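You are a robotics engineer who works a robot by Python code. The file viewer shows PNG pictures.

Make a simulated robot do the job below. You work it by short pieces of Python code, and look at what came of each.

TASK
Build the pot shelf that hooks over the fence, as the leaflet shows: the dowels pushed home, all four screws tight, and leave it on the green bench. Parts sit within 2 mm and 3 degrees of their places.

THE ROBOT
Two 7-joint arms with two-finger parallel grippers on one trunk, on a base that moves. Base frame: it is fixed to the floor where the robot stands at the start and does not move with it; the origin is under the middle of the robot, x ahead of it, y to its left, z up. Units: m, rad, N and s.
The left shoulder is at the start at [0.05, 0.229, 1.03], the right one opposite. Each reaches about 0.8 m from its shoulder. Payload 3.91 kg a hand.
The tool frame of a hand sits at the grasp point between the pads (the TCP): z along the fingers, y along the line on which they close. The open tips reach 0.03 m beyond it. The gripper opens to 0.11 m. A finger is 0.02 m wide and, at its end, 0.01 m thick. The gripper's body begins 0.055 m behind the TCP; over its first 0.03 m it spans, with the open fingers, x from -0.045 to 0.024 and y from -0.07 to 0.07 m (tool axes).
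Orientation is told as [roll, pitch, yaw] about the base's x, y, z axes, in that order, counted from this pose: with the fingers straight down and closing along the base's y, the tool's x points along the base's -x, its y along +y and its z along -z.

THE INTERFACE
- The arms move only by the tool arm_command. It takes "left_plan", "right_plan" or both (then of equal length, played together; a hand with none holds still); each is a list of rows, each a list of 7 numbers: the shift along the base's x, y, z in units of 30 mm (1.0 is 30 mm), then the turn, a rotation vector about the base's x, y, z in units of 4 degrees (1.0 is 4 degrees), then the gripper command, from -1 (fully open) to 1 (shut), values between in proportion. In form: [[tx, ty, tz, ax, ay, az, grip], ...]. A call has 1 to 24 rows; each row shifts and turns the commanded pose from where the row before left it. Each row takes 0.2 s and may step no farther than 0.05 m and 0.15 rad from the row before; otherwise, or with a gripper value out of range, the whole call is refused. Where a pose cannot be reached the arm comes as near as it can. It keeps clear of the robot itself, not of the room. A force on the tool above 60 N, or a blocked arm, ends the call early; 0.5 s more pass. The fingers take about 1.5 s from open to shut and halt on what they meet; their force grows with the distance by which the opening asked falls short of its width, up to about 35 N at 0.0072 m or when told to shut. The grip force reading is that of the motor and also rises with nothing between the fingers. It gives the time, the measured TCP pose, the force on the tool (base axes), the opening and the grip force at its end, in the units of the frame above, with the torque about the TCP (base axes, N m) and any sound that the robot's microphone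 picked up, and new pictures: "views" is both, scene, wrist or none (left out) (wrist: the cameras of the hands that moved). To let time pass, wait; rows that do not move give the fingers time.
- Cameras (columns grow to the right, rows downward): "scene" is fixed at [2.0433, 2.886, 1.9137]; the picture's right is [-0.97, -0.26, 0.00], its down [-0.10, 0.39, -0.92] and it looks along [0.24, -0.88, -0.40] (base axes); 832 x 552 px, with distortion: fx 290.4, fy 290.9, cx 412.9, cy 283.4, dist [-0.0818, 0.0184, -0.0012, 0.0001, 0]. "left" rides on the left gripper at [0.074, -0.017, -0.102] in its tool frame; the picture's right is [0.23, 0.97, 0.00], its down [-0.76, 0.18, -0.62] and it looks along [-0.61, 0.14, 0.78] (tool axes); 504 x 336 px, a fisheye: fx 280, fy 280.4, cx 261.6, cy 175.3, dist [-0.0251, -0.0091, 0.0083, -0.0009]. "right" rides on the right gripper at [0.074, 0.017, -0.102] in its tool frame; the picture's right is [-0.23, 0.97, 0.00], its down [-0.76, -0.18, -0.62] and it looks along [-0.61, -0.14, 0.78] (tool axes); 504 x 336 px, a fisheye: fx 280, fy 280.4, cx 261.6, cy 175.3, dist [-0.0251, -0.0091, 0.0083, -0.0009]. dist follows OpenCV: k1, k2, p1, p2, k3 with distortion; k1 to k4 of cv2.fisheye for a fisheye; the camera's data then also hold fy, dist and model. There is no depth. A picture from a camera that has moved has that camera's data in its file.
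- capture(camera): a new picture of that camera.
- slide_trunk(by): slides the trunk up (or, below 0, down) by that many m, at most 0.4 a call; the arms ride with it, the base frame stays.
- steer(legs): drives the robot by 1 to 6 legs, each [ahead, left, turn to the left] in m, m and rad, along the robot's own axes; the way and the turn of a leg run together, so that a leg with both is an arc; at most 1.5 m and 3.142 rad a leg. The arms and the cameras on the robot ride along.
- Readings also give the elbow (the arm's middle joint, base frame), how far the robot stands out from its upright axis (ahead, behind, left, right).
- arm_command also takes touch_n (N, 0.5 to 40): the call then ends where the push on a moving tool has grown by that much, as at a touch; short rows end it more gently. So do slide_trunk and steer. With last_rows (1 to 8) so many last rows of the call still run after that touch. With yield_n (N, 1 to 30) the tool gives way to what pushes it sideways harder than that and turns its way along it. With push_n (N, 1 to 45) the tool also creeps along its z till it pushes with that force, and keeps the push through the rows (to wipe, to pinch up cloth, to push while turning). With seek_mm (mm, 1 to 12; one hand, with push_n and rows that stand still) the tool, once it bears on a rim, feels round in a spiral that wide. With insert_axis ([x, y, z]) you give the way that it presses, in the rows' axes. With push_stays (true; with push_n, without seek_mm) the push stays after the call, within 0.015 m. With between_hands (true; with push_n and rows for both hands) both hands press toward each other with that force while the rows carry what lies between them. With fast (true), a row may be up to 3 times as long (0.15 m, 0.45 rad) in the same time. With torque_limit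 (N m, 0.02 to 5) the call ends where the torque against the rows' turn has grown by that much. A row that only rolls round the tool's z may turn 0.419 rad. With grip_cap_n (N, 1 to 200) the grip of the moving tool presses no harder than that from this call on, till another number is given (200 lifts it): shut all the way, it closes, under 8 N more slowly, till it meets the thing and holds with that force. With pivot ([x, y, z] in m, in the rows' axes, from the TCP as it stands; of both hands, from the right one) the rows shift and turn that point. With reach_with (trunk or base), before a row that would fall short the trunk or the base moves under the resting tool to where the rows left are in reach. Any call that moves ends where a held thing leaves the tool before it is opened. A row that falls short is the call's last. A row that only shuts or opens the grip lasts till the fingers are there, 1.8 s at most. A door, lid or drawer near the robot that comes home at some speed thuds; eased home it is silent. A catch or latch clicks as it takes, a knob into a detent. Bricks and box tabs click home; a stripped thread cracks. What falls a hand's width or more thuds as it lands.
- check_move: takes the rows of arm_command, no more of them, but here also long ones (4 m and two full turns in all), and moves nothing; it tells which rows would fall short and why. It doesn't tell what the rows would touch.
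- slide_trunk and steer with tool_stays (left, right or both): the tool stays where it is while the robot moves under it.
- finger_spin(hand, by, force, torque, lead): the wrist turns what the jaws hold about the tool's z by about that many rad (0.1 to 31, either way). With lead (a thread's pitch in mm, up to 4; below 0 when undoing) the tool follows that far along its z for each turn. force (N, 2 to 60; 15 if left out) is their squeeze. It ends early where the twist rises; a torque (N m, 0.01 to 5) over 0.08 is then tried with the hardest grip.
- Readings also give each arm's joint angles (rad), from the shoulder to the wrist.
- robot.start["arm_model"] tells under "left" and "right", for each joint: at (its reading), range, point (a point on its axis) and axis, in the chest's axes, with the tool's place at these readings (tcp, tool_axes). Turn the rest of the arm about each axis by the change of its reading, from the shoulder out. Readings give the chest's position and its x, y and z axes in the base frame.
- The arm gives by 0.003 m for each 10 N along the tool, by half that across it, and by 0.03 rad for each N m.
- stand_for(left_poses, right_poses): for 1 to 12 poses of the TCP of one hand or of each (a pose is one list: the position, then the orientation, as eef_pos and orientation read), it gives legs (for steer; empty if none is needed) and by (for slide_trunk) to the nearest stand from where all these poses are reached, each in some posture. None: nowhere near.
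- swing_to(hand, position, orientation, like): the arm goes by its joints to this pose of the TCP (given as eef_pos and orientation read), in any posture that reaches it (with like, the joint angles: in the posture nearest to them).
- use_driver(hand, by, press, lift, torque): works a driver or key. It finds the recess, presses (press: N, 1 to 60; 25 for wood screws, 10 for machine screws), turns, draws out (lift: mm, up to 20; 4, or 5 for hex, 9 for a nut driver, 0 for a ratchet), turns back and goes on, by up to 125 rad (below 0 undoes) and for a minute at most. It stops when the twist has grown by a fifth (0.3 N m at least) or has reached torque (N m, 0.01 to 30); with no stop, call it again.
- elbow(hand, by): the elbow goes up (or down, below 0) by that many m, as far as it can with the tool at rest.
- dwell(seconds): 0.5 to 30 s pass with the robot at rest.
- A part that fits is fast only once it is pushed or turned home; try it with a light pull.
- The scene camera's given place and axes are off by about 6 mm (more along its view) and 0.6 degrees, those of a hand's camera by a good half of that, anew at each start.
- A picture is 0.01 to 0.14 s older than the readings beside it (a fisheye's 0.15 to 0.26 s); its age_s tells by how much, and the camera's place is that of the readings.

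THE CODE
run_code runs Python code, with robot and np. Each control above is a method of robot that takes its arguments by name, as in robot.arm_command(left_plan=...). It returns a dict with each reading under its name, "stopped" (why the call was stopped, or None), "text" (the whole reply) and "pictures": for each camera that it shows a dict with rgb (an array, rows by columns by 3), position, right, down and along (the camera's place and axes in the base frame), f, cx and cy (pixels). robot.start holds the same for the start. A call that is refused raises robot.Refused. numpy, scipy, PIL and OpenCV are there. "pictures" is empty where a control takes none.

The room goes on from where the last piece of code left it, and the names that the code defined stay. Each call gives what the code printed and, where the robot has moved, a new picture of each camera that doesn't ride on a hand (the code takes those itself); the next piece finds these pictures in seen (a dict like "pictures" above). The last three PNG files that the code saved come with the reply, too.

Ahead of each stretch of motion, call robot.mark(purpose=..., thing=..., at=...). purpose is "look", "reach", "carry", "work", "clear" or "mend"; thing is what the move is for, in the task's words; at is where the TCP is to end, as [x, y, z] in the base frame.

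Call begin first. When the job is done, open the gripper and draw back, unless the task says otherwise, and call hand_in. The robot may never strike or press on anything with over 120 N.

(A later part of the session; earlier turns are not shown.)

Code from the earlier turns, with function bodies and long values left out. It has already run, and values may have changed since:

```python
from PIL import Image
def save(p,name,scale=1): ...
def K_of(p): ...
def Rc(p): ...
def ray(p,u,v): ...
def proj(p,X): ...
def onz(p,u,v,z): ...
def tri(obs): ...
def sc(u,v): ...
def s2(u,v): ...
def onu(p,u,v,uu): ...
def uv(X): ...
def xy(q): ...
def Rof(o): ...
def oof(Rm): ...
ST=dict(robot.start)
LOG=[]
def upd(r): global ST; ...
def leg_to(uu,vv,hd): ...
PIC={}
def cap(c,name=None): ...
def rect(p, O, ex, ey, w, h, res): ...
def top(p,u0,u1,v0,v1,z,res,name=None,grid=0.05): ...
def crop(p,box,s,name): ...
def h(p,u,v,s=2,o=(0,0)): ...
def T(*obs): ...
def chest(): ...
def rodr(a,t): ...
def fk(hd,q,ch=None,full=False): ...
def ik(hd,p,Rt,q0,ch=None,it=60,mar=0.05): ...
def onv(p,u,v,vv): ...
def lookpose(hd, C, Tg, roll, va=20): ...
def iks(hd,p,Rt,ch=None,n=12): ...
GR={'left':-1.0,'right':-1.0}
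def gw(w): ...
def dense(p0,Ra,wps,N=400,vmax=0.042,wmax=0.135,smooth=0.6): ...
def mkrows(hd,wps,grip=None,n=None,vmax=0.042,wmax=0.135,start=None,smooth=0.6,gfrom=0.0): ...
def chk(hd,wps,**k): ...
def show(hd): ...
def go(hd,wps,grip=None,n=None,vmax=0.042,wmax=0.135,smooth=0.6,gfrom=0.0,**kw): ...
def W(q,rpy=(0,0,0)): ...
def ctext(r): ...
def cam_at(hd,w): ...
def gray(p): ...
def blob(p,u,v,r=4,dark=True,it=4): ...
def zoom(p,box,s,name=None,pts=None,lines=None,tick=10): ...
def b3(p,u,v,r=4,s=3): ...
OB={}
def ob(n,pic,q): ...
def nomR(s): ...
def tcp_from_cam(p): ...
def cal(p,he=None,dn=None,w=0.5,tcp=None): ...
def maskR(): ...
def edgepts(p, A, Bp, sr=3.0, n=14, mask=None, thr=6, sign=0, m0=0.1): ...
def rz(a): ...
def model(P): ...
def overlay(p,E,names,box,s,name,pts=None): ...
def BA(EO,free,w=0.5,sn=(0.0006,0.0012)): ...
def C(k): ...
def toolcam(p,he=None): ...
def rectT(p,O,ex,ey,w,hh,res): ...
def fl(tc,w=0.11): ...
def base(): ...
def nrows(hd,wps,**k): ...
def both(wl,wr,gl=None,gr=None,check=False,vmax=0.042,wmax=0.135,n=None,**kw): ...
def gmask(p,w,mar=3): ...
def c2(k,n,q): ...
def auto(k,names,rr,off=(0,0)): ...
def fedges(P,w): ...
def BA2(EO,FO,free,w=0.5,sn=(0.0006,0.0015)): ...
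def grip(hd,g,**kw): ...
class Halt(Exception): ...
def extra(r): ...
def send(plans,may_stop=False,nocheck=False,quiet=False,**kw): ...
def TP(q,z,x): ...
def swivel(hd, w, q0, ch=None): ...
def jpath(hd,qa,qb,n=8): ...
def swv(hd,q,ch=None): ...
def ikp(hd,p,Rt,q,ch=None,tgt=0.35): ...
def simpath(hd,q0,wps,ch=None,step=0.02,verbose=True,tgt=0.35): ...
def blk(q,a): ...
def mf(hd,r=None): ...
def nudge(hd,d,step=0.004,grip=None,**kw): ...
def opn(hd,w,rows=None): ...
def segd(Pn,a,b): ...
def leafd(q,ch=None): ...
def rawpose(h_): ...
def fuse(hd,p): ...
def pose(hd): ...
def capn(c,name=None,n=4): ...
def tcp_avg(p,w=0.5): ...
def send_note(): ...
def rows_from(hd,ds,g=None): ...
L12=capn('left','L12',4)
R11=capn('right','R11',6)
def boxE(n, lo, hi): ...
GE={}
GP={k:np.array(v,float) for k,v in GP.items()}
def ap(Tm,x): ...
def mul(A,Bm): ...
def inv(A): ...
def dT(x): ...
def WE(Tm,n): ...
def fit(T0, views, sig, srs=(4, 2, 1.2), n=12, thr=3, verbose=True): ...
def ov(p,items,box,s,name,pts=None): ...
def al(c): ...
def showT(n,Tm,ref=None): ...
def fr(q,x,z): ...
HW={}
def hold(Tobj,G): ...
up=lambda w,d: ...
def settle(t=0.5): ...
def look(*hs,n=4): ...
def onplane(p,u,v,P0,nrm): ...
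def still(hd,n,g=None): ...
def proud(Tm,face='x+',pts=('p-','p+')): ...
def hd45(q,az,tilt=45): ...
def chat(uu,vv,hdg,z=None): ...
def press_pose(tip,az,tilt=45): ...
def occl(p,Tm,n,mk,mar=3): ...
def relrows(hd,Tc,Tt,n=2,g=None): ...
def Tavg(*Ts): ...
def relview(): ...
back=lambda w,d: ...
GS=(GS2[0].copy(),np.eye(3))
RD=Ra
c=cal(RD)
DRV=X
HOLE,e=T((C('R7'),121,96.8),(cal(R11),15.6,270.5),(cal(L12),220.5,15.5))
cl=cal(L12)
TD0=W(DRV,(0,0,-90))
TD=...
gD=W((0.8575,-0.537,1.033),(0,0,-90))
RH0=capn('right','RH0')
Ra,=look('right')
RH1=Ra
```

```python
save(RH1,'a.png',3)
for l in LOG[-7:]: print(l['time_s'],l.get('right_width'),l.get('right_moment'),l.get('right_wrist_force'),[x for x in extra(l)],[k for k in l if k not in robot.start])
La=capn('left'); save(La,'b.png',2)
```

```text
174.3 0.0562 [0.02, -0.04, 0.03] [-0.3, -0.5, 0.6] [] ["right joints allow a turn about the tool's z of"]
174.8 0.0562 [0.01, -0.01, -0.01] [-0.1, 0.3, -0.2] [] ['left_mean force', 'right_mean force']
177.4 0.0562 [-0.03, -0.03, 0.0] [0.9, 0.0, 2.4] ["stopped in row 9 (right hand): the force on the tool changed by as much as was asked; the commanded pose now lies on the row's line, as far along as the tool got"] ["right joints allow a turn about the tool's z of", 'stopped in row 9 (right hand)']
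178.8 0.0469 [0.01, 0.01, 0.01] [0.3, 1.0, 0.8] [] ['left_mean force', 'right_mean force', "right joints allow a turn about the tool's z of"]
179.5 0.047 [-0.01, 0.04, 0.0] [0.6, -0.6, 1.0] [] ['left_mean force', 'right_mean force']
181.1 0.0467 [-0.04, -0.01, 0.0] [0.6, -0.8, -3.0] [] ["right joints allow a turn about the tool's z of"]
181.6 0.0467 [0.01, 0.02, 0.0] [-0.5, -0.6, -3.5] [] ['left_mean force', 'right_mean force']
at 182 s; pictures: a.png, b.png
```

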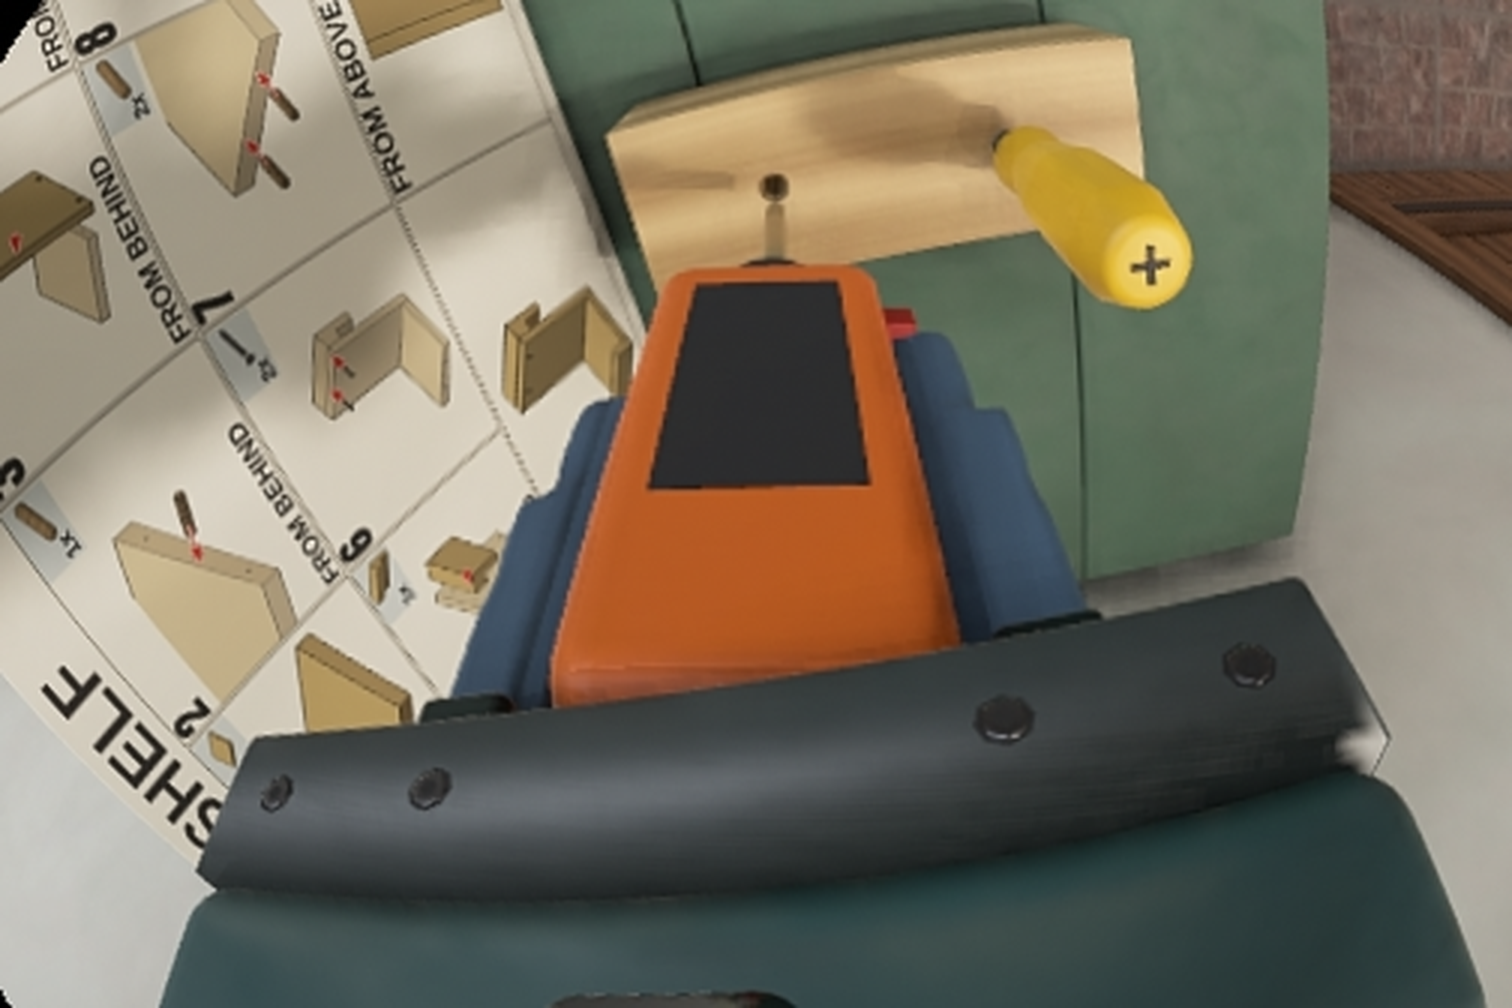

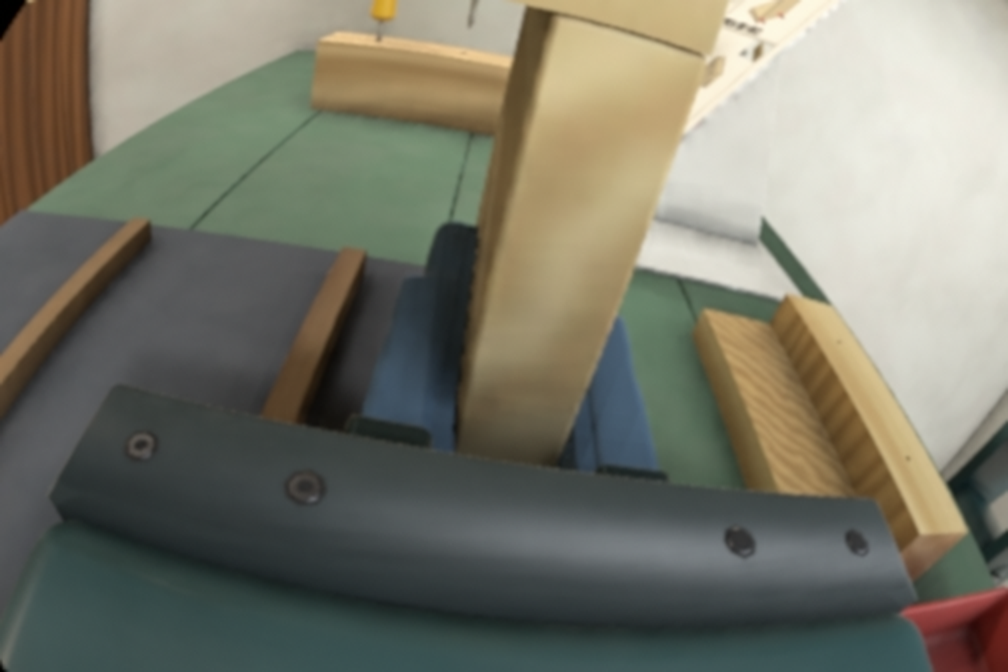

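```python
show('left');show('right')
print(GR)
```

```text
left uvz [ 0.8107 -0.0826  0.9422] rpy(b) [-159.76   89.95  -69.98] w 0.0178 gf 34.5 F [ 0.9  0.3 -2.1] M [0.29 0.16 0.05] elbow [0.557 0.231 1.046] q [ 0.72  0.2  -0.95  0.85 -0.7   1.1  -1.9 ]
right uvz [ 0.8584 -0.536   1.1198] rpy(b) [  0.17  -0.01 -89.97] w 0.0467 gf 33.6 F [-0.7 -0.4 -3.5] M [0.02 0.01 0.  ] elbow [ 0.559 -0.502  1.305] q [ 1.78  0.89 -1.83  0.85 -1.41  1.57 -1.62]
{'left': 1.0, 'right': 1.0}
at 182 s; pictures: none, as the robot has not moved
```

```python
pr=capn('right'); pl=capn('left'); ps=capn('scene')
save(pr,'r.png',2); save(pl,'l.png',2)
```

```text
at 182 s; pictures: r.png, l.png
```

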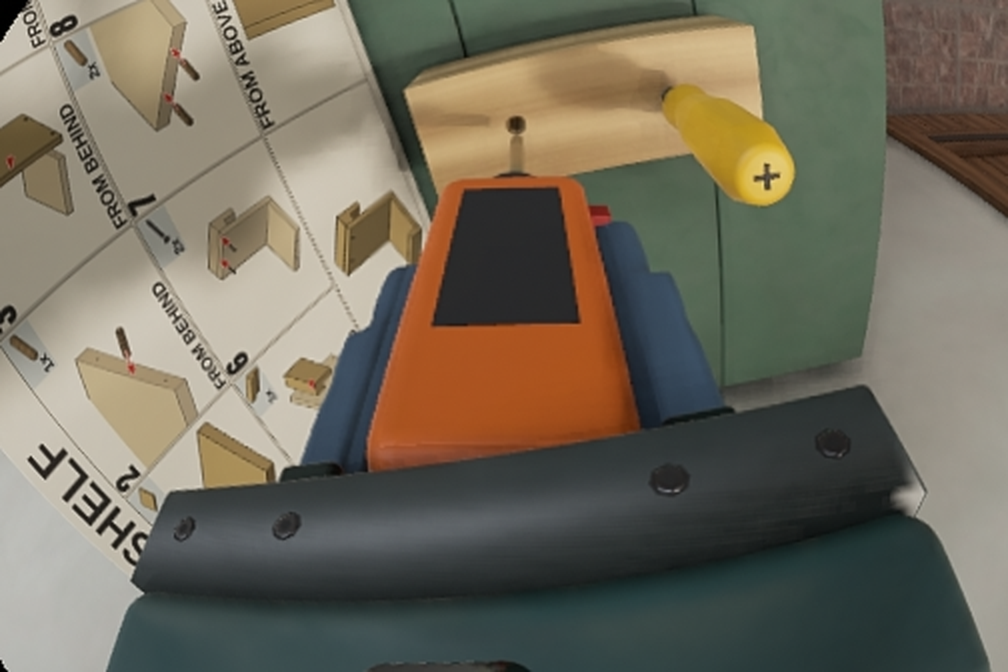

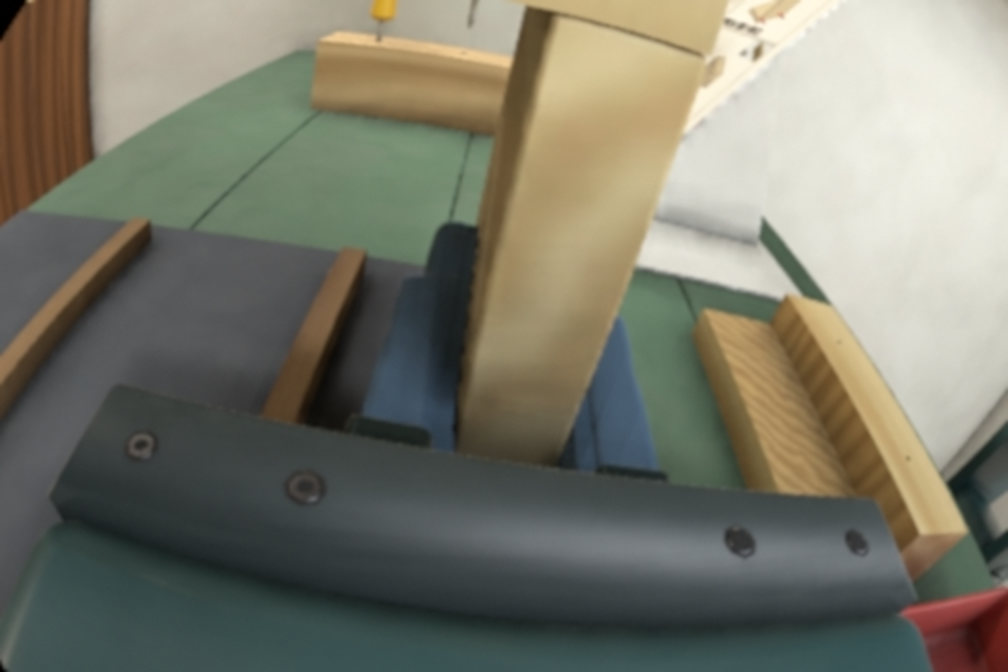

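```python
tc=toolcam(pr)
cs=[(232.3,94.8),(279.3,93.8),(289.8,160.8),(215.8,162.3)]
def raw_ray(p,u,v):
    return ray(p,u,v)
for (a,b) in [(0,1),(3,2)]:
    A=ray(tc,*cs[a]);Bb=ray(tc,*cs[b]); print(A,Bb)
print(list(PIC.keys())[-12:])
```

```text
(array([ 0.0741,  0.0198, -0.104 ]), array([-0.3336, -0.1803,  0.9253])) (array([ 0.0741,  0.0198, -0.104 ]), array([-0.3697, -0.0186,  0.929 ]))
(array([ 0.0741,  0.0198, -0.104 ]), array([-0.521 , -0.2855,  0.8044])) (array([ 0.0741,  0.0198, -0.104 ]), array([-0.5813, -0.029 ,  0.8132]))
['L144', 'R145', 'L146', 'R147', 'L148', 'R149', 'L150', 'R151', 'R152', 'R153', 'RH0', 'R155']
at 182 s; pictures: none, as the robot has not moved
```

```python
for (a,b) in [(0,1),(3,2)]:
    A=onz(tc,*cs[a],0.0);Bb=onz(tc,*cs[b],0.0); d=Bb-A; print(np.degrees(np.arctan2(d[0],d[1])))
for xx in [0.018,0.02,0.022,0.025]:
    P=[]
    for c in cs:
        o,d=ray(tc,*c); P.append(o+d*(xx-o[0])/d[0])
    print(xx,np.round(P,4).tolist())
ims=[Image.fromarray(PIC[k]['rgb']) for k in ['R151','R152','R153','RH0']]
Wd=Image.new('RGB',(1008,672))
for i,im in enumerate(ims): Wd.paste(im,((i%2)*504,(i//2)*336))
Wd.resize((1512,1008),Image.BICUBIC).save('a.png')
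zoom(pr,(180,40,380,250),5,'b.png')
```

```text
-12.09333427245686
-11.87751021239352
0.018 [[0.018, -0.0106, 0.0518], [0.018, 0.0169, 0.0371], [0.018, 0.017, -0.0254], [0.018, -0.011, -0.0173]]
0.02 [[0.02, -0.0095, 0.0462], [0.02, 0.017, 0.0321], [0.02, 0.0171, -0.0282], [0.02, -0.0099, -0.0204]]
0.022 [[0.022, -0.0084, 0.0407], [0.022, 0.0171, 0.0271], [0.022, 0.0172, -0.031], [0.022, -0.0088, -0.0235]]
0.025 [[0.025, -0.0068, 0.0324], [0.025, 0.0173, 0.0195], [0.025, 0.0173, -0.0352], [0.025, -0.0072, -0.0281]]
at 182 s; pictures: a.png, b.png
```

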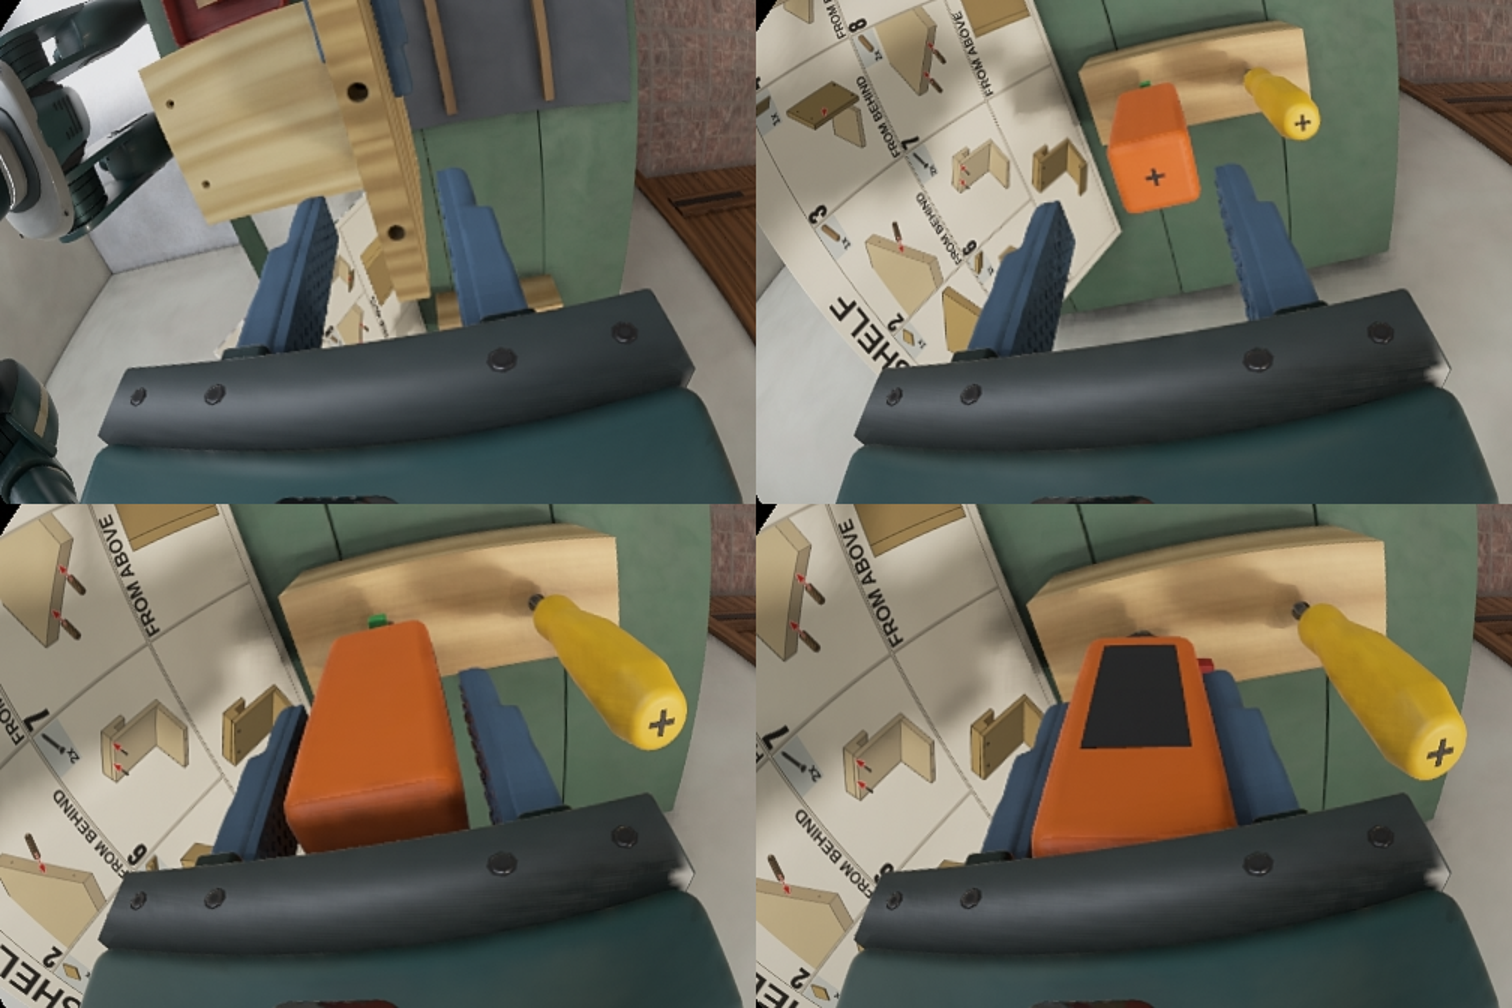

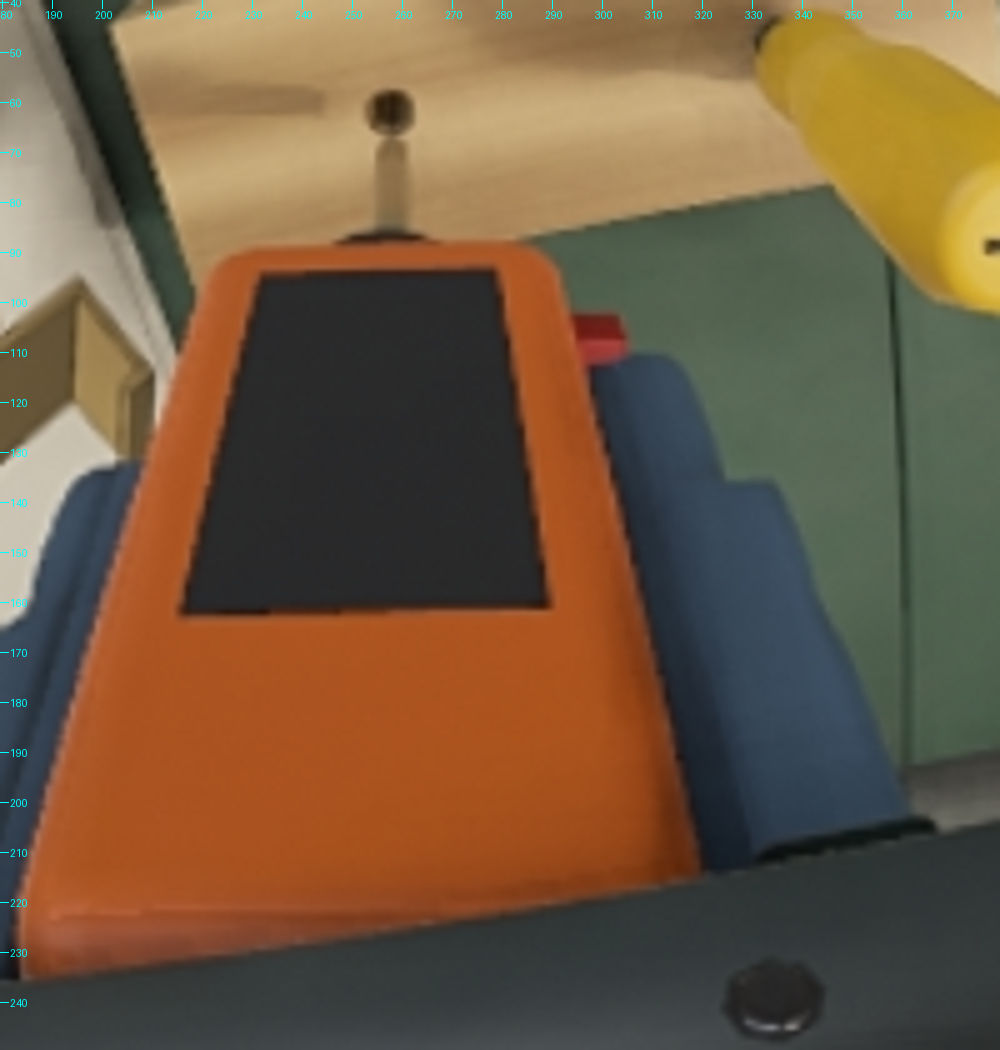

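```python
pr=capn('right','RD0',8); pl=capn('left','LD0',8)
a=zoom(pr,(238,48,278,92),14,tick=5); b=zoom(pl,(215,0,255,44),14,tick=5)
c=zoom(PIC['R153'],(232,62,272,106),14,tick=5)
Wd=Image.new('RGB',(560*3,616)); Wd.paste(a,(0,0)); Wd.paste(b,(560,0)); Wd.paste(c,(1120,0)); Wd.save('a.png')
for L in LOG[-8:]: print(L['text'][:300].replace('\n',' | '))
```

```text
time_s: 172.7 | left_eef_pos: [0.7781, 0.2408, 0.9425] | left_orientation: [1.376, 1.569, -2.943] | left_wrist_force: [0.0, -0.5, -1.6] | left_mean force: [0.01, 0.09, -2.16] | left_moment: [0.13, 0.3, 0.02] | left_width: 0.0178 | left_finger_force: 34.6 | left_joint angles: [0.721, 0.202, -0.951, 0.846, -0.703, 1.
time_s: 174.3 | left_eef_pos: [0.7781, 0.2409, 0.9425] | left_orientation: [1.8, 1.568, -2.518] | left_wrist_force: [-0.2, -0.6, -1.9] | left_moment: [0.18, 0.31, 0.01] | left_width: 0.0178 | left_finger_force: 34.7 | left_joint angles: [0.721, 0.202, -0.949, 0.846, -0.703, 1.101, -1.902] | left_elbow: [0.4209, 0.4
time_s: 174.8 | left_eef_pos: [0.7782, 0.2409, 0.9425] | left_orientation: [1.358, 1.571, -2.956] | left_wrist_force: [0.7, -0.2, -3.2] | left_mean force: [0.01, 0.73, -1.99] | left_moment: [0.11, 0.29, 0.02] | left_width: 0.0178 | left_finger_force: 34.8 | left_joint angles: [0.721, 0.202, -0.949, 0.846, -0.703, 1
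time_s: 177.4 | left_eef_pos: [0.778, 0.2409, 0.9425] | left_orientation: [1.687, 1.568, -2.627] | left_wrist_force: [0.0, 0.5, -2.3] | left_moment: [0.21, 0.31, 0.02] | left_width: 0.0178 | left_finger_force: 34.7 | left_joint angles: [0.721, 0.202, -0.949, 0.846, -0.703, 1.101, -1.902] | left_elbow: [0.4209, 0.43
time_s: 178.8 | left_eef_pos: [0.7781, 0.2409, 0.9425] | left_orientation: [1.435, 1.567, -2.879] | left_wrist_force: [0.3, 0.2, -2.7] | left_mean force: [-0.06, 0.25, -2.67] | left_moment: [0.11, 0.26, 0.03] | left_width: 0.0178 | left_finger_force: 35.3 | left_joint angles: [0.721, 0.202, -0.949, 0.848, -0.703, 1
time_s: 179.5 | left_eef_pos: [0.7782, 0.241, 0.9425] | left_orientation: [1.358, 1.57, -2.959] | left_wrist_force: [0.5, 0.3, -2.3] | left_mean force: [-0.29, 0.51, -2.85] | left_moment: [-0.03, 0.2, 0.05] | left_width: 0.0178 | left_finger_force: 35.2 | left_joint angles: [0.721, 0.202, -0.949, 0.846, -0.703, 1.1
time_s: 181.1 | left_eef_pos: [0.7783, 0.241, 0.9425] | left_orientation: [1.953, 1.571, -2.362] | left_wrist_force: [0.5, 1.4, -1.4] | left_moment: [0.27, 0.32, -0.01] | left_width: 0.0178 | left_finger_force: 34.9 | left_joint angles: [0.721, 0.202, -0.949, 0.846, -0.703, 1.101, -1.904] | left_elbow: [0.4234, 0.4
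time_s: 181.6 | left_eef_pos: [0.7784, 0.241, 0.9425] | left_orientation: [1.656, 1.573, -2.658] | left_wrist_force: [0.7, 0.6, -2.1] | left_mean force: [-0.28, 0.77, -2.16] | left_moment: [0.21, 0.26, 0.05] | left_width: 0.0178 | left_finger_force: 34.5 | left_joint angles: [0.721, 0.202, -0.949, 0.848, -0.703, 1.
at 182 s; pictures: a.png
```

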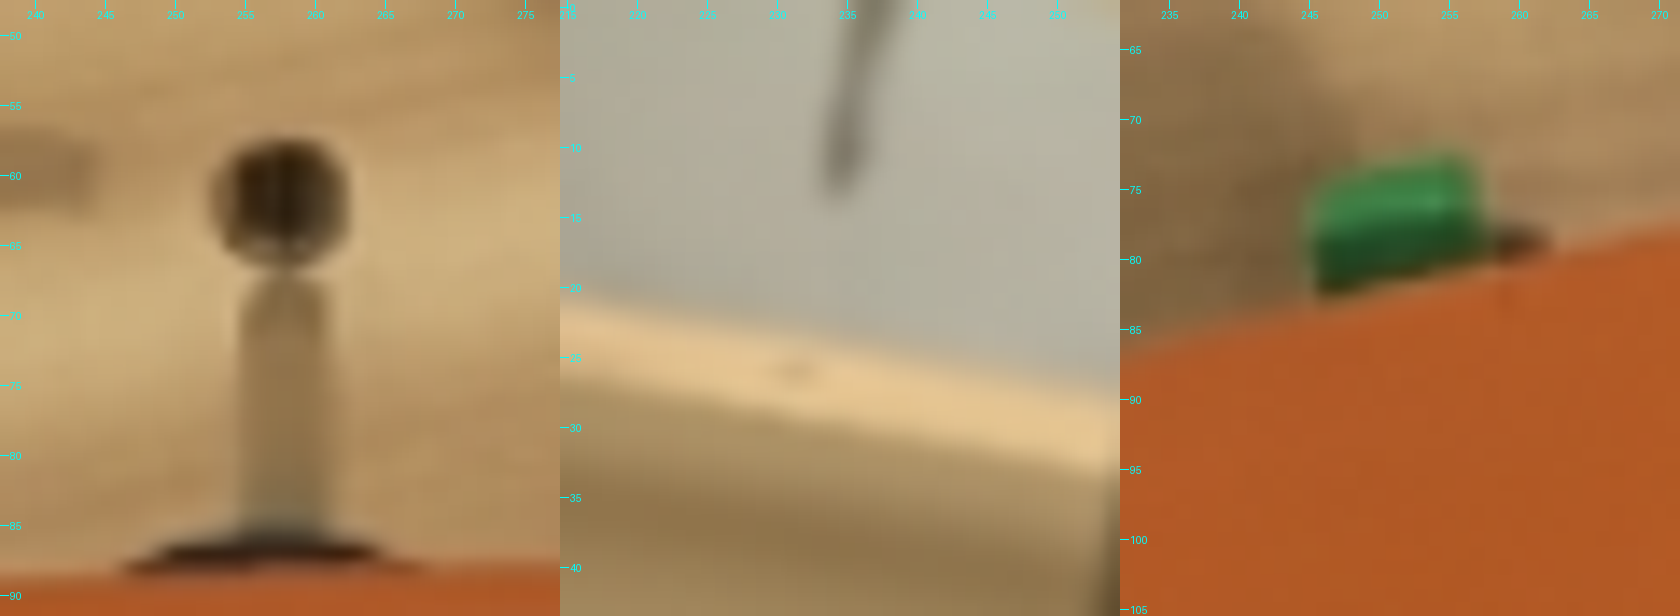

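```python
cr,cl=cal(pr),cal(pl)
Xt,e=tri([(cr,257.8,67.2),(cl,234.2,13.8)]); print(uv(Xt),e)
Xh,e=tri([(cr,257.4,62.0),(cl,231.3,26.0)]); print(uv(Xh),e, HOLE)
p,Rm=pose('right'); print('tip tool',Rm.T@(Xt-p),'hole tool',Rm.T@(Xh-p))
tc=toolcam(pr)
for z in [0.16,0.165,0.17,0.175]: print(z,onz(tc,257.8,67.2,z).round(4))
print('shaft',[onz(tc,257.8,84,z).round(4) for z in (0.10,0.11,0.12)])
for L in LOG[-6:]:
    print(L['time_s'],np.round(uv(np.array(L['right_eef_pos'])),4),L['right_wrist_force'],L['right_width'],L['stopped'])
```

```text
[ 0.8591 -0.5359  0.9554] [0.0005, 0.0005]
[ 0.859  -0.537   0.9298] [0.0013, 0.0013] [ 0.858  -0.5373  0.9292]
tip tool [0.0001 0.0002 0.1645] hole tool [-0.001   0.      0.1901]
0.16 [0.0013 0.     0.16  ]
0.165 [-0.0001 -0.0004  0.165 ]
0.17 [-0.0014 -0.0007  0.17  ]
0.175 [-0.0028 -0.0011  0.175 ]
shaft [array([0.0046, 0.0014, 0.1   ]), array([0.0012, 0.0004, 0.11  ]), array([-0.0022, -0.0005,  0.12  ])]
174.8 [ 0.8577 -0.5378  1.0458] [-0.1, 0.3, -0.2] 0.0562 None
177.4 [ 0.8588 -0.5359  1.0306] [0.9, 0.0, 2.4] 0.0562 stopped in row 9 (right hand): the force on the tool changed by as much as was asked; the commanded pose now lies on the row's line, as far along as the tool got
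178.8 [ 0.8577 -0.5364  1.0317] [0.3, 1.0, 0.8] 0.0469 None
179.5 [ 0.8577 -0.5364  1.0317] [0.6, -0.6, 1.0] 0.047 None
181.1 [ 0.8582 -0.5356  1.1214] [0.6, -0.8, -3.0] 0.0467 None
181.6 [ 0.8595 -0.5366  1.1193] [-0.5, -0.6, -3.5] 0.0467 None
at 182 s; pictures: none, as the robot has not moved
```

```python
TL=0.1645
def D(q,yaw=-90,L=0.0): return W((q[0],q[1],q[2]+TL+L),(0,0,yaw))
wp=[W((0.81,-0.41,1.20),(0,0,-90)),W((0.71,-0.20,1.20),(0,0,-90)),W((0.648,-0.01,1.14),(0,0,-90)),D((0.6406,0.0143,0.925))]
print(ctext(chk('right',wp)))
wp2=wp+[D((0.6406,0.0143,1.05),L=0.035),D((0.81,-0.071,1.04),L=0.035),D((0.81,-0.181,1.04),L=0.035)]
print(ctext(chk('right',wp2,vmax=0.1)))
```

```text
every row is in reach
every row is in reach
at 182 s; pictures: scene
```

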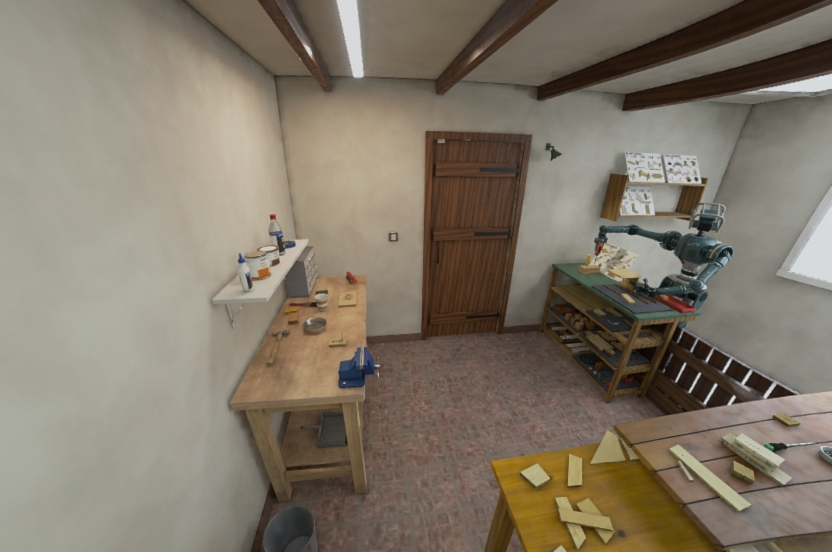

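```python
out=simpath('right',ST['right_joint angles'],wp2)
for q,e,el in out: print(leafd(q))
p,Rt,pts,_=fk('left',ST['left_joint angles'],None,True); print([uv(a).round(3) for a in (pts[1],pts[3],pts[5],p)])
```

```text
[ 0.81 -0.41  1.2 ] q [ 2.25  0.88 -2.24  1.39 -1.14  1.54 -1.2 ] err 0.0 elbow [ 0.52 -0.5   1.39]
   [ 0.71 -0.2   1.2 ] q [ 2.2   0.7  -1.94  1.9  -1.11  1.48 -0.47] err 0.0001 elbow [ 0.56 -0.46  1.41]
   [ 0.65 -0.01  1.14] q [ 1.95  0.17 -1.74  1.83 -1.23  1.39  0.03] err 0.0002 elbow [ 0.64 -0.31  1.38]
   [0.64 0.01 1.09] q [ 1.86  0.08 -1.8   1.8  -1.33  1.31  0.09] err 0.0 elbow [ 0.65 -0.28  1.35]
   [0.64 0.01 1.25] q [ 2.09  0.11 -1.56  1.64 -1.05  1.59 -0.01] err 0.0 elbow [ 0.62 -0.29  1.42]
   [ 0.81 -0.07  1.24] q [ 2.03  0.18 -1.78  1.18 -1.11  1.64 -0.59] err 0.0001 elbow [ 0.63 -0.31  1.4 ]
   [ 0.81 -0.18  1.24] q [ 2.11  0.46 -1.89  1.38 -1.09  1.61 -0.72] err 0.0 elbow [ 0.6  -0.39  1.41]
[0.268, 0.263, 0.205]
[0.266, 0.272, 0.149]
[0.226, 0.246, 0.282]
[0.208, 0.223, 0.304]
[0.255, 0.295, 0.329]
[0.241, 0.274, 0.313]
[0.253, 0.282, 0.249]
[array([0.346, 0.183, 1.267]), array([0.557, 0.231, 1.044]), array([0.811, 0.108, 0.943]), array([ 0.811, -0.082,  0.943])]
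at 182 s; pictures: none, as the robot has not moved
```

```python
robot.mark(purpose='reach',thing='first rear screw, with the driver',at=list(map(float,wp[-1][0])))
go('right',wp,vmax=0.04)
pr,=look('right')
cr=cal(pr)
pts=[proj(cr,xy(HW[k]))[0] for k in HW]
zoom(pr,(190,0,340,110),7,'a.png',pts=pts); save(pr,'r.png',2); show('right')
```

```text
right uvz [0.6397 0.0118 1.0916] rpy(b) [ -0.17  -0.07 -89.97] w 0.0467 gf 33.6 F [ 0.3 -0.3 -3.8] M [-0.01  0.03  0.  ] elbow [ 0.649 -0.278  1.352] q [ 1.86  0.08 -1.8   1.81 -1.32  1.31  0.1 ]
  err mm [-0.9 -2.5  2.1] deg [-0.07  0.17  0.03]
right uvz [0.6396 0.0116 1.0917] rpy(b) [ -0.21  -0.08 -89.85] w 0.0467 gf 33.2 F [-0.3  0.2 -2.9] M [0.02 0.01 0.  ] elbow [ 0.649 -0.278  1.352] q [ 1.86  0.08 -1.8   1.81 -1.32  1.31  0.09]
at 186 s; pictures: scene, a.png, r.png
```

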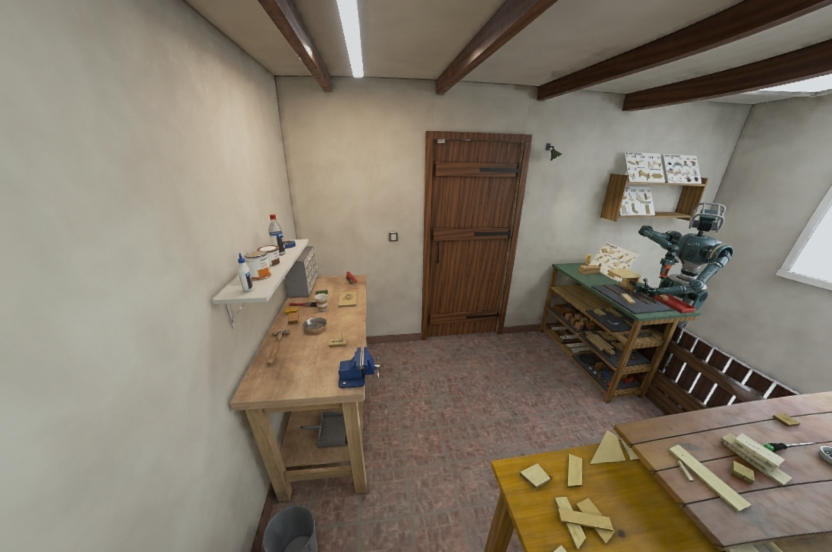

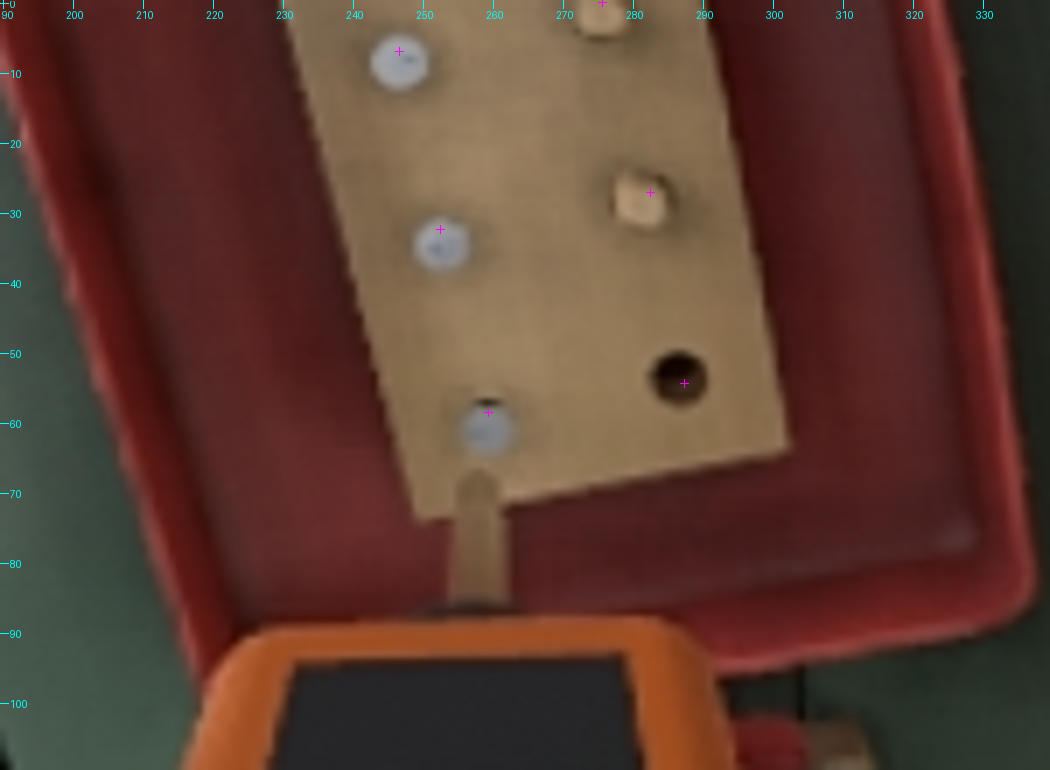

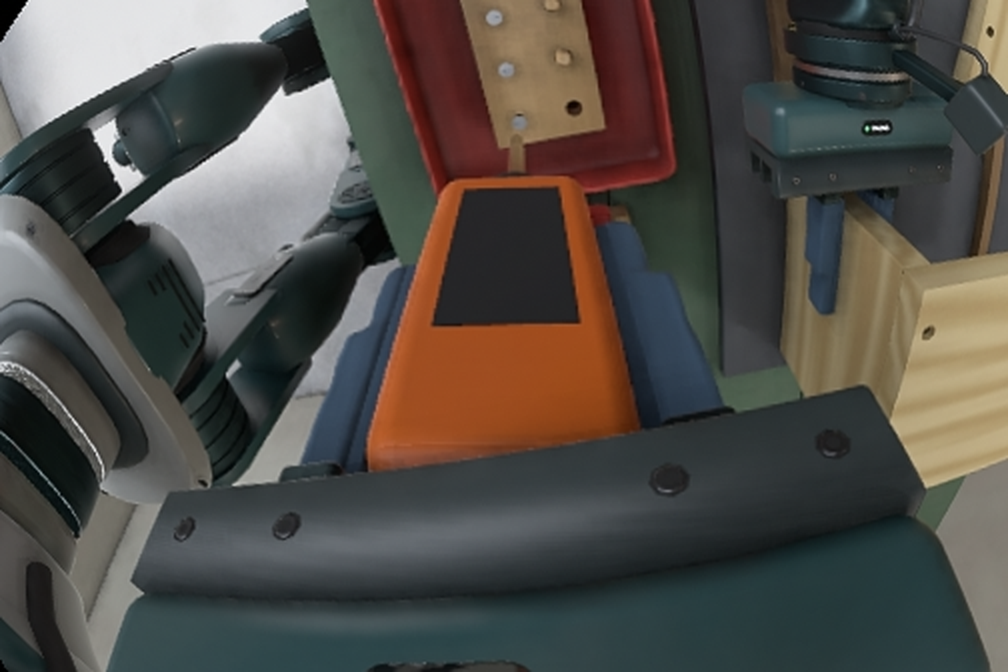

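```python
print(uv(onz(cr,*blob(pr,286.4,53.6,5),0.8948)))
for (u_,v_) in [(258.9,60.8),(252.4,34.5),(246.4,8.3)]:
    print([uv(onz(cr,u_,v_,z)).round(4) for z in (0.903,0.906,0.909)])
p,Rm=pose('right'); print('tip',uv(p+Rm@np.array([0,0,TL])), 'tcp_avg', uv(tcp_avg(pr,0.5)[0]), uv(rawpose('right')[0]))
zoom(pr,(240,25,280,80),16,'a.png',tick=5)
```

```text
[0.6701 0.0113 0.8948]
[array([0.6396, 0.0115, 0.903 ]), array([0.6398, 0.0123, 0.906 ]), array([0.6401, 0.0131, 0.909 ])]
[array([0.6398, 0.0415, 0.903 ]), array([0.64 , 0.042, 0.906]), array([0.6402, 0.0424, 0.909 ])]
[array([0.6406, 0.0706, 0.903 ]), array([0.6408, 0.0708, 0.906 ]), array([0.641, 0.071, 0.909])]
tip [0.6391 0.0114 0.9272] tcp_avg [0.6396 0.0116 1.0917] [0.6393 0.0116 1.0924]
at 186 s; pictures: a.png
```

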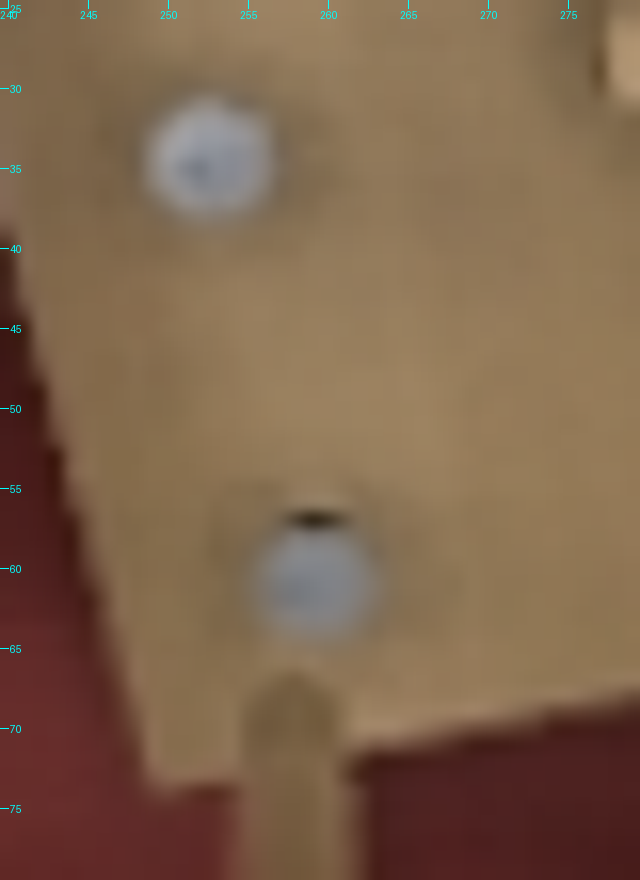

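```python
robot.mark(purpose='reach',thing='first rear screw, with the driver',at=list(map(float,xy((0.6403,0.0122,1.076)))))
nudge('right',(0.0007,0.0006,-0.0155),step=0.008)
def drv(**kw):
    r=upd(robot.use_driver(hand='right',**kw)); print('stopped:',r['stopped']); print(extra(r)); show('right'); show('left'); return r
r=drv(by=1.0,press=5,lift=20)
pr,=look('right')
zoom(pr,(215,20,315,110),10,'a.png'); save(pr,'r.png',2)
```

```text
right uvz [0.6402 0.0125 1.0761] rpy(b) [ -0.17  -0.06 -89.82] w 0.0467 gf 33.6 F [-0.6 -0.2 -2.8] M [ 0.01 -0.01  0.  ] elbow [ 0.652 -0.278  1.344] q [ 1.84  0.08 -1.82  1.8  -1.35  1.29  0.1 ]
stopped: None
['turned: 0.0']
right uvz [0.6409 0.0141 1.0867] rpy(b) [  -0.22   -0.86 -155.96] w 0.0418 gf 30.4 F [ 0.1  0.5 -4.1] M [ 0.02 -0.02  0.02] elbow [ 0.645 -0.271  1.367] q [ 1.91  0.06 -1.86  1.79 -1.27  1.25  1.22]
left uvz [ 0.8109 -0.0822  0.9425] rpy(b) [-155.17   89.81  -65.43] w 0.0178 gf 35.1 F [ 1.6 -0.9 -1.5] M [-0.15  0.18  0.1 ] elbow [0.558 0.231 1.043] q [ 0.72  0.2  -0.95  0.84 -0.7   1.1  -1.91]
at 227 s; pictures: scene, a.png, r.png
```

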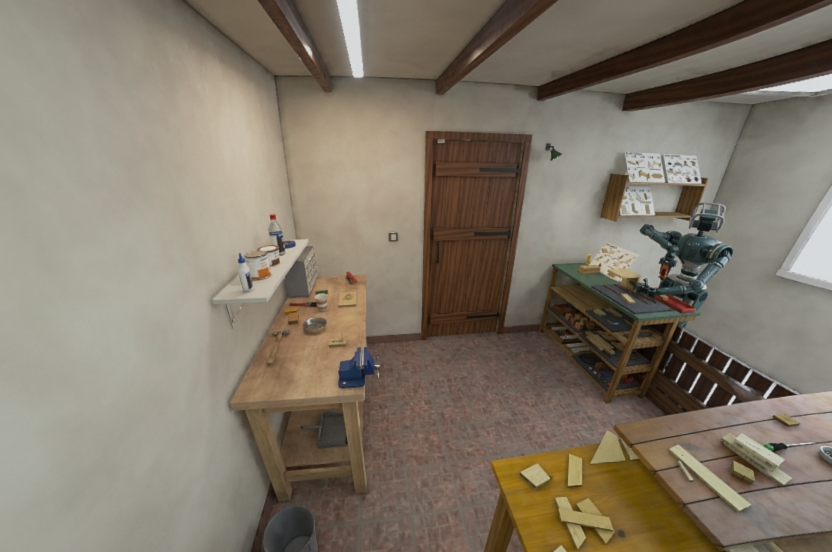

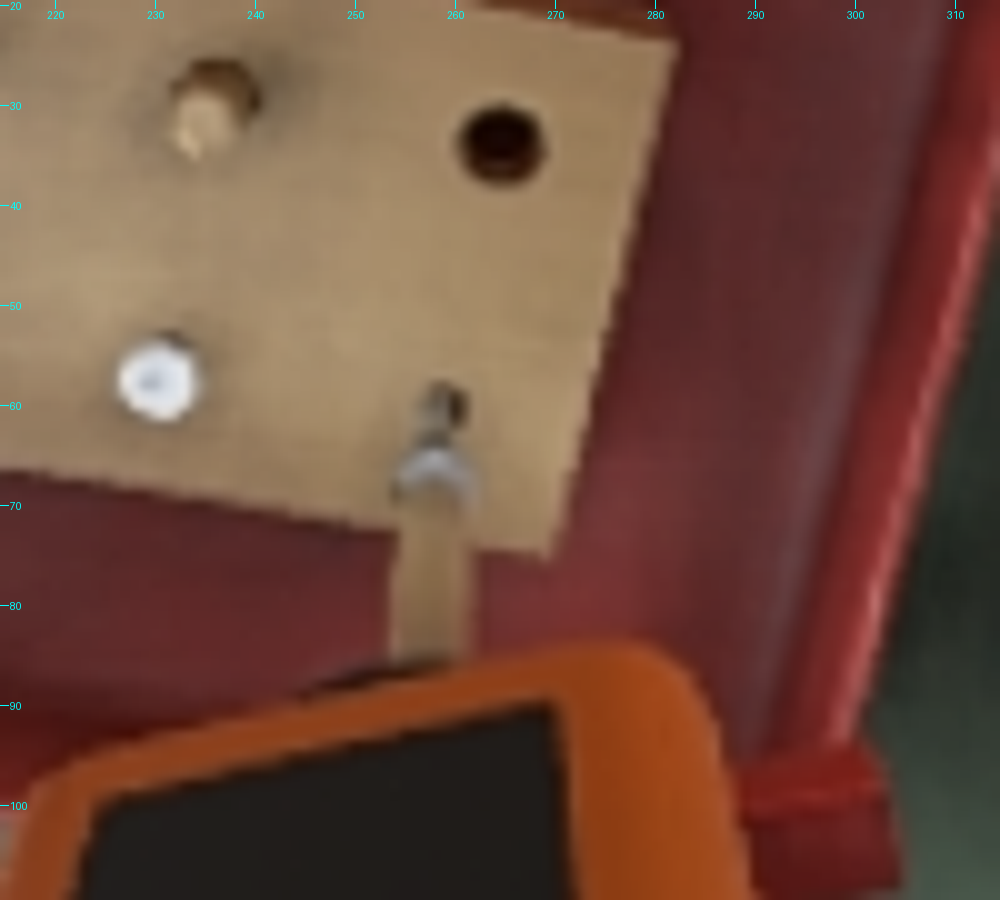

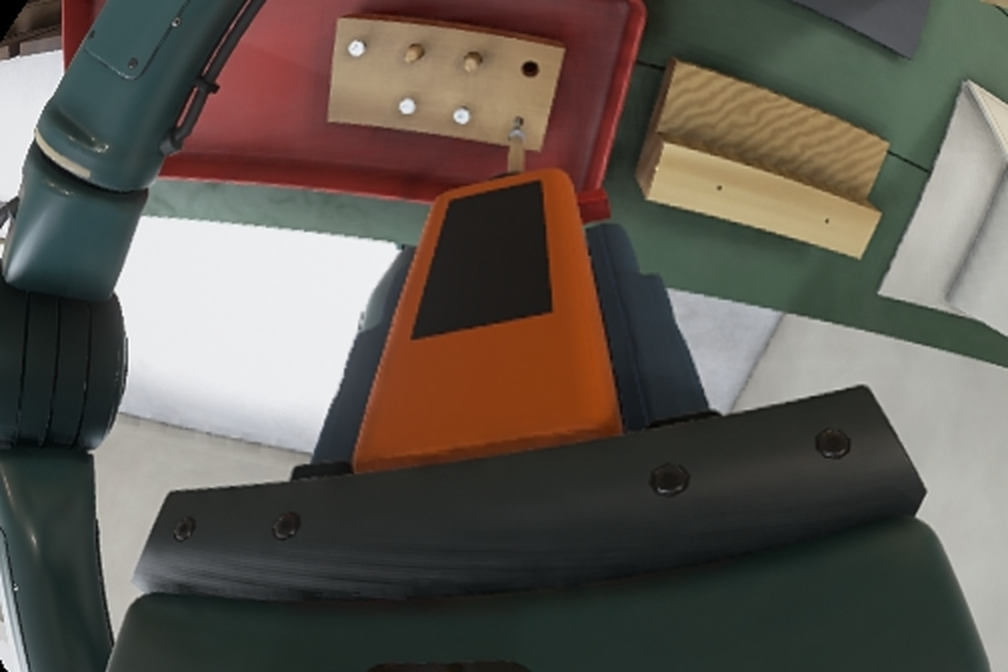

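```python
TS=mul(pose('left'),GS); showT('S',TS)
for k in ['r+','r-']: print(k,uv(ap(TS,GP[k])))
hm=uv(ap(TS,GP['r-']))
p,Rm=pose('right'); q0=uv(p)
wp=[W((q0[0]-0.0005,q0[1],q0[2]+0.035),(-0.1,-0.6,-156)),W((0.665,0.0,1.21),(0,0,-145)),W((0.74,-0.04,1.262),(0,0,-130)),W((hm[0],hm[1],1.03+TL+0.052),(0,0,-120))]
print(ctext(chk('right',wp)))
robot.mark(purpose='carry',thing='first rear screw',at=list(map(float,wp[-1][0])))
nudge('right',(-0.0003,0,0.024),step=0.012,quiet=True)
go('right',wp[1:],vmax=0.035)
pr,=look('right'); cr=cal(pr)
TS=mul(pose('left'),GS)
ov(cr,[(TS,al('B')+['r+','r-','t+','t-'])],(100,0,420,220),4,'a.png'); zoom(pr,(230,30,290,90),14,'b.png',tick=5)
```

```text
S at [ 0.8102 -0.125   1.0129] axes [[-0.0019, 0.0037, 1.0], [-1.0, 0.0052, -0.0019], [-0.0052, -1.0, 0.0037]]
r+ [ 0.8098 -0.1799  1.0311]
r- [ 0.8104 -0.0699  1.0307]
every row is in reach
right uvz [ 0.8096 -0.0721  1.2461] rpy(b) [  -0.25   -0.01 -120.01] w 0.0418 gf 30.8 F [ 0.1 -0.  -3.2] M [-0.01 -0.02  0.01] elbow [ 0.638 -0.31   1.385] q [ 1.96  0.18 -1.64  1.17 -1.22  1.73 -0.04]
  err mm [-0.8 -2.2 -0.4] deg [ 0.11  0.22 -0.01]
at 231 s; pictures: scene, a.png, b.png
```

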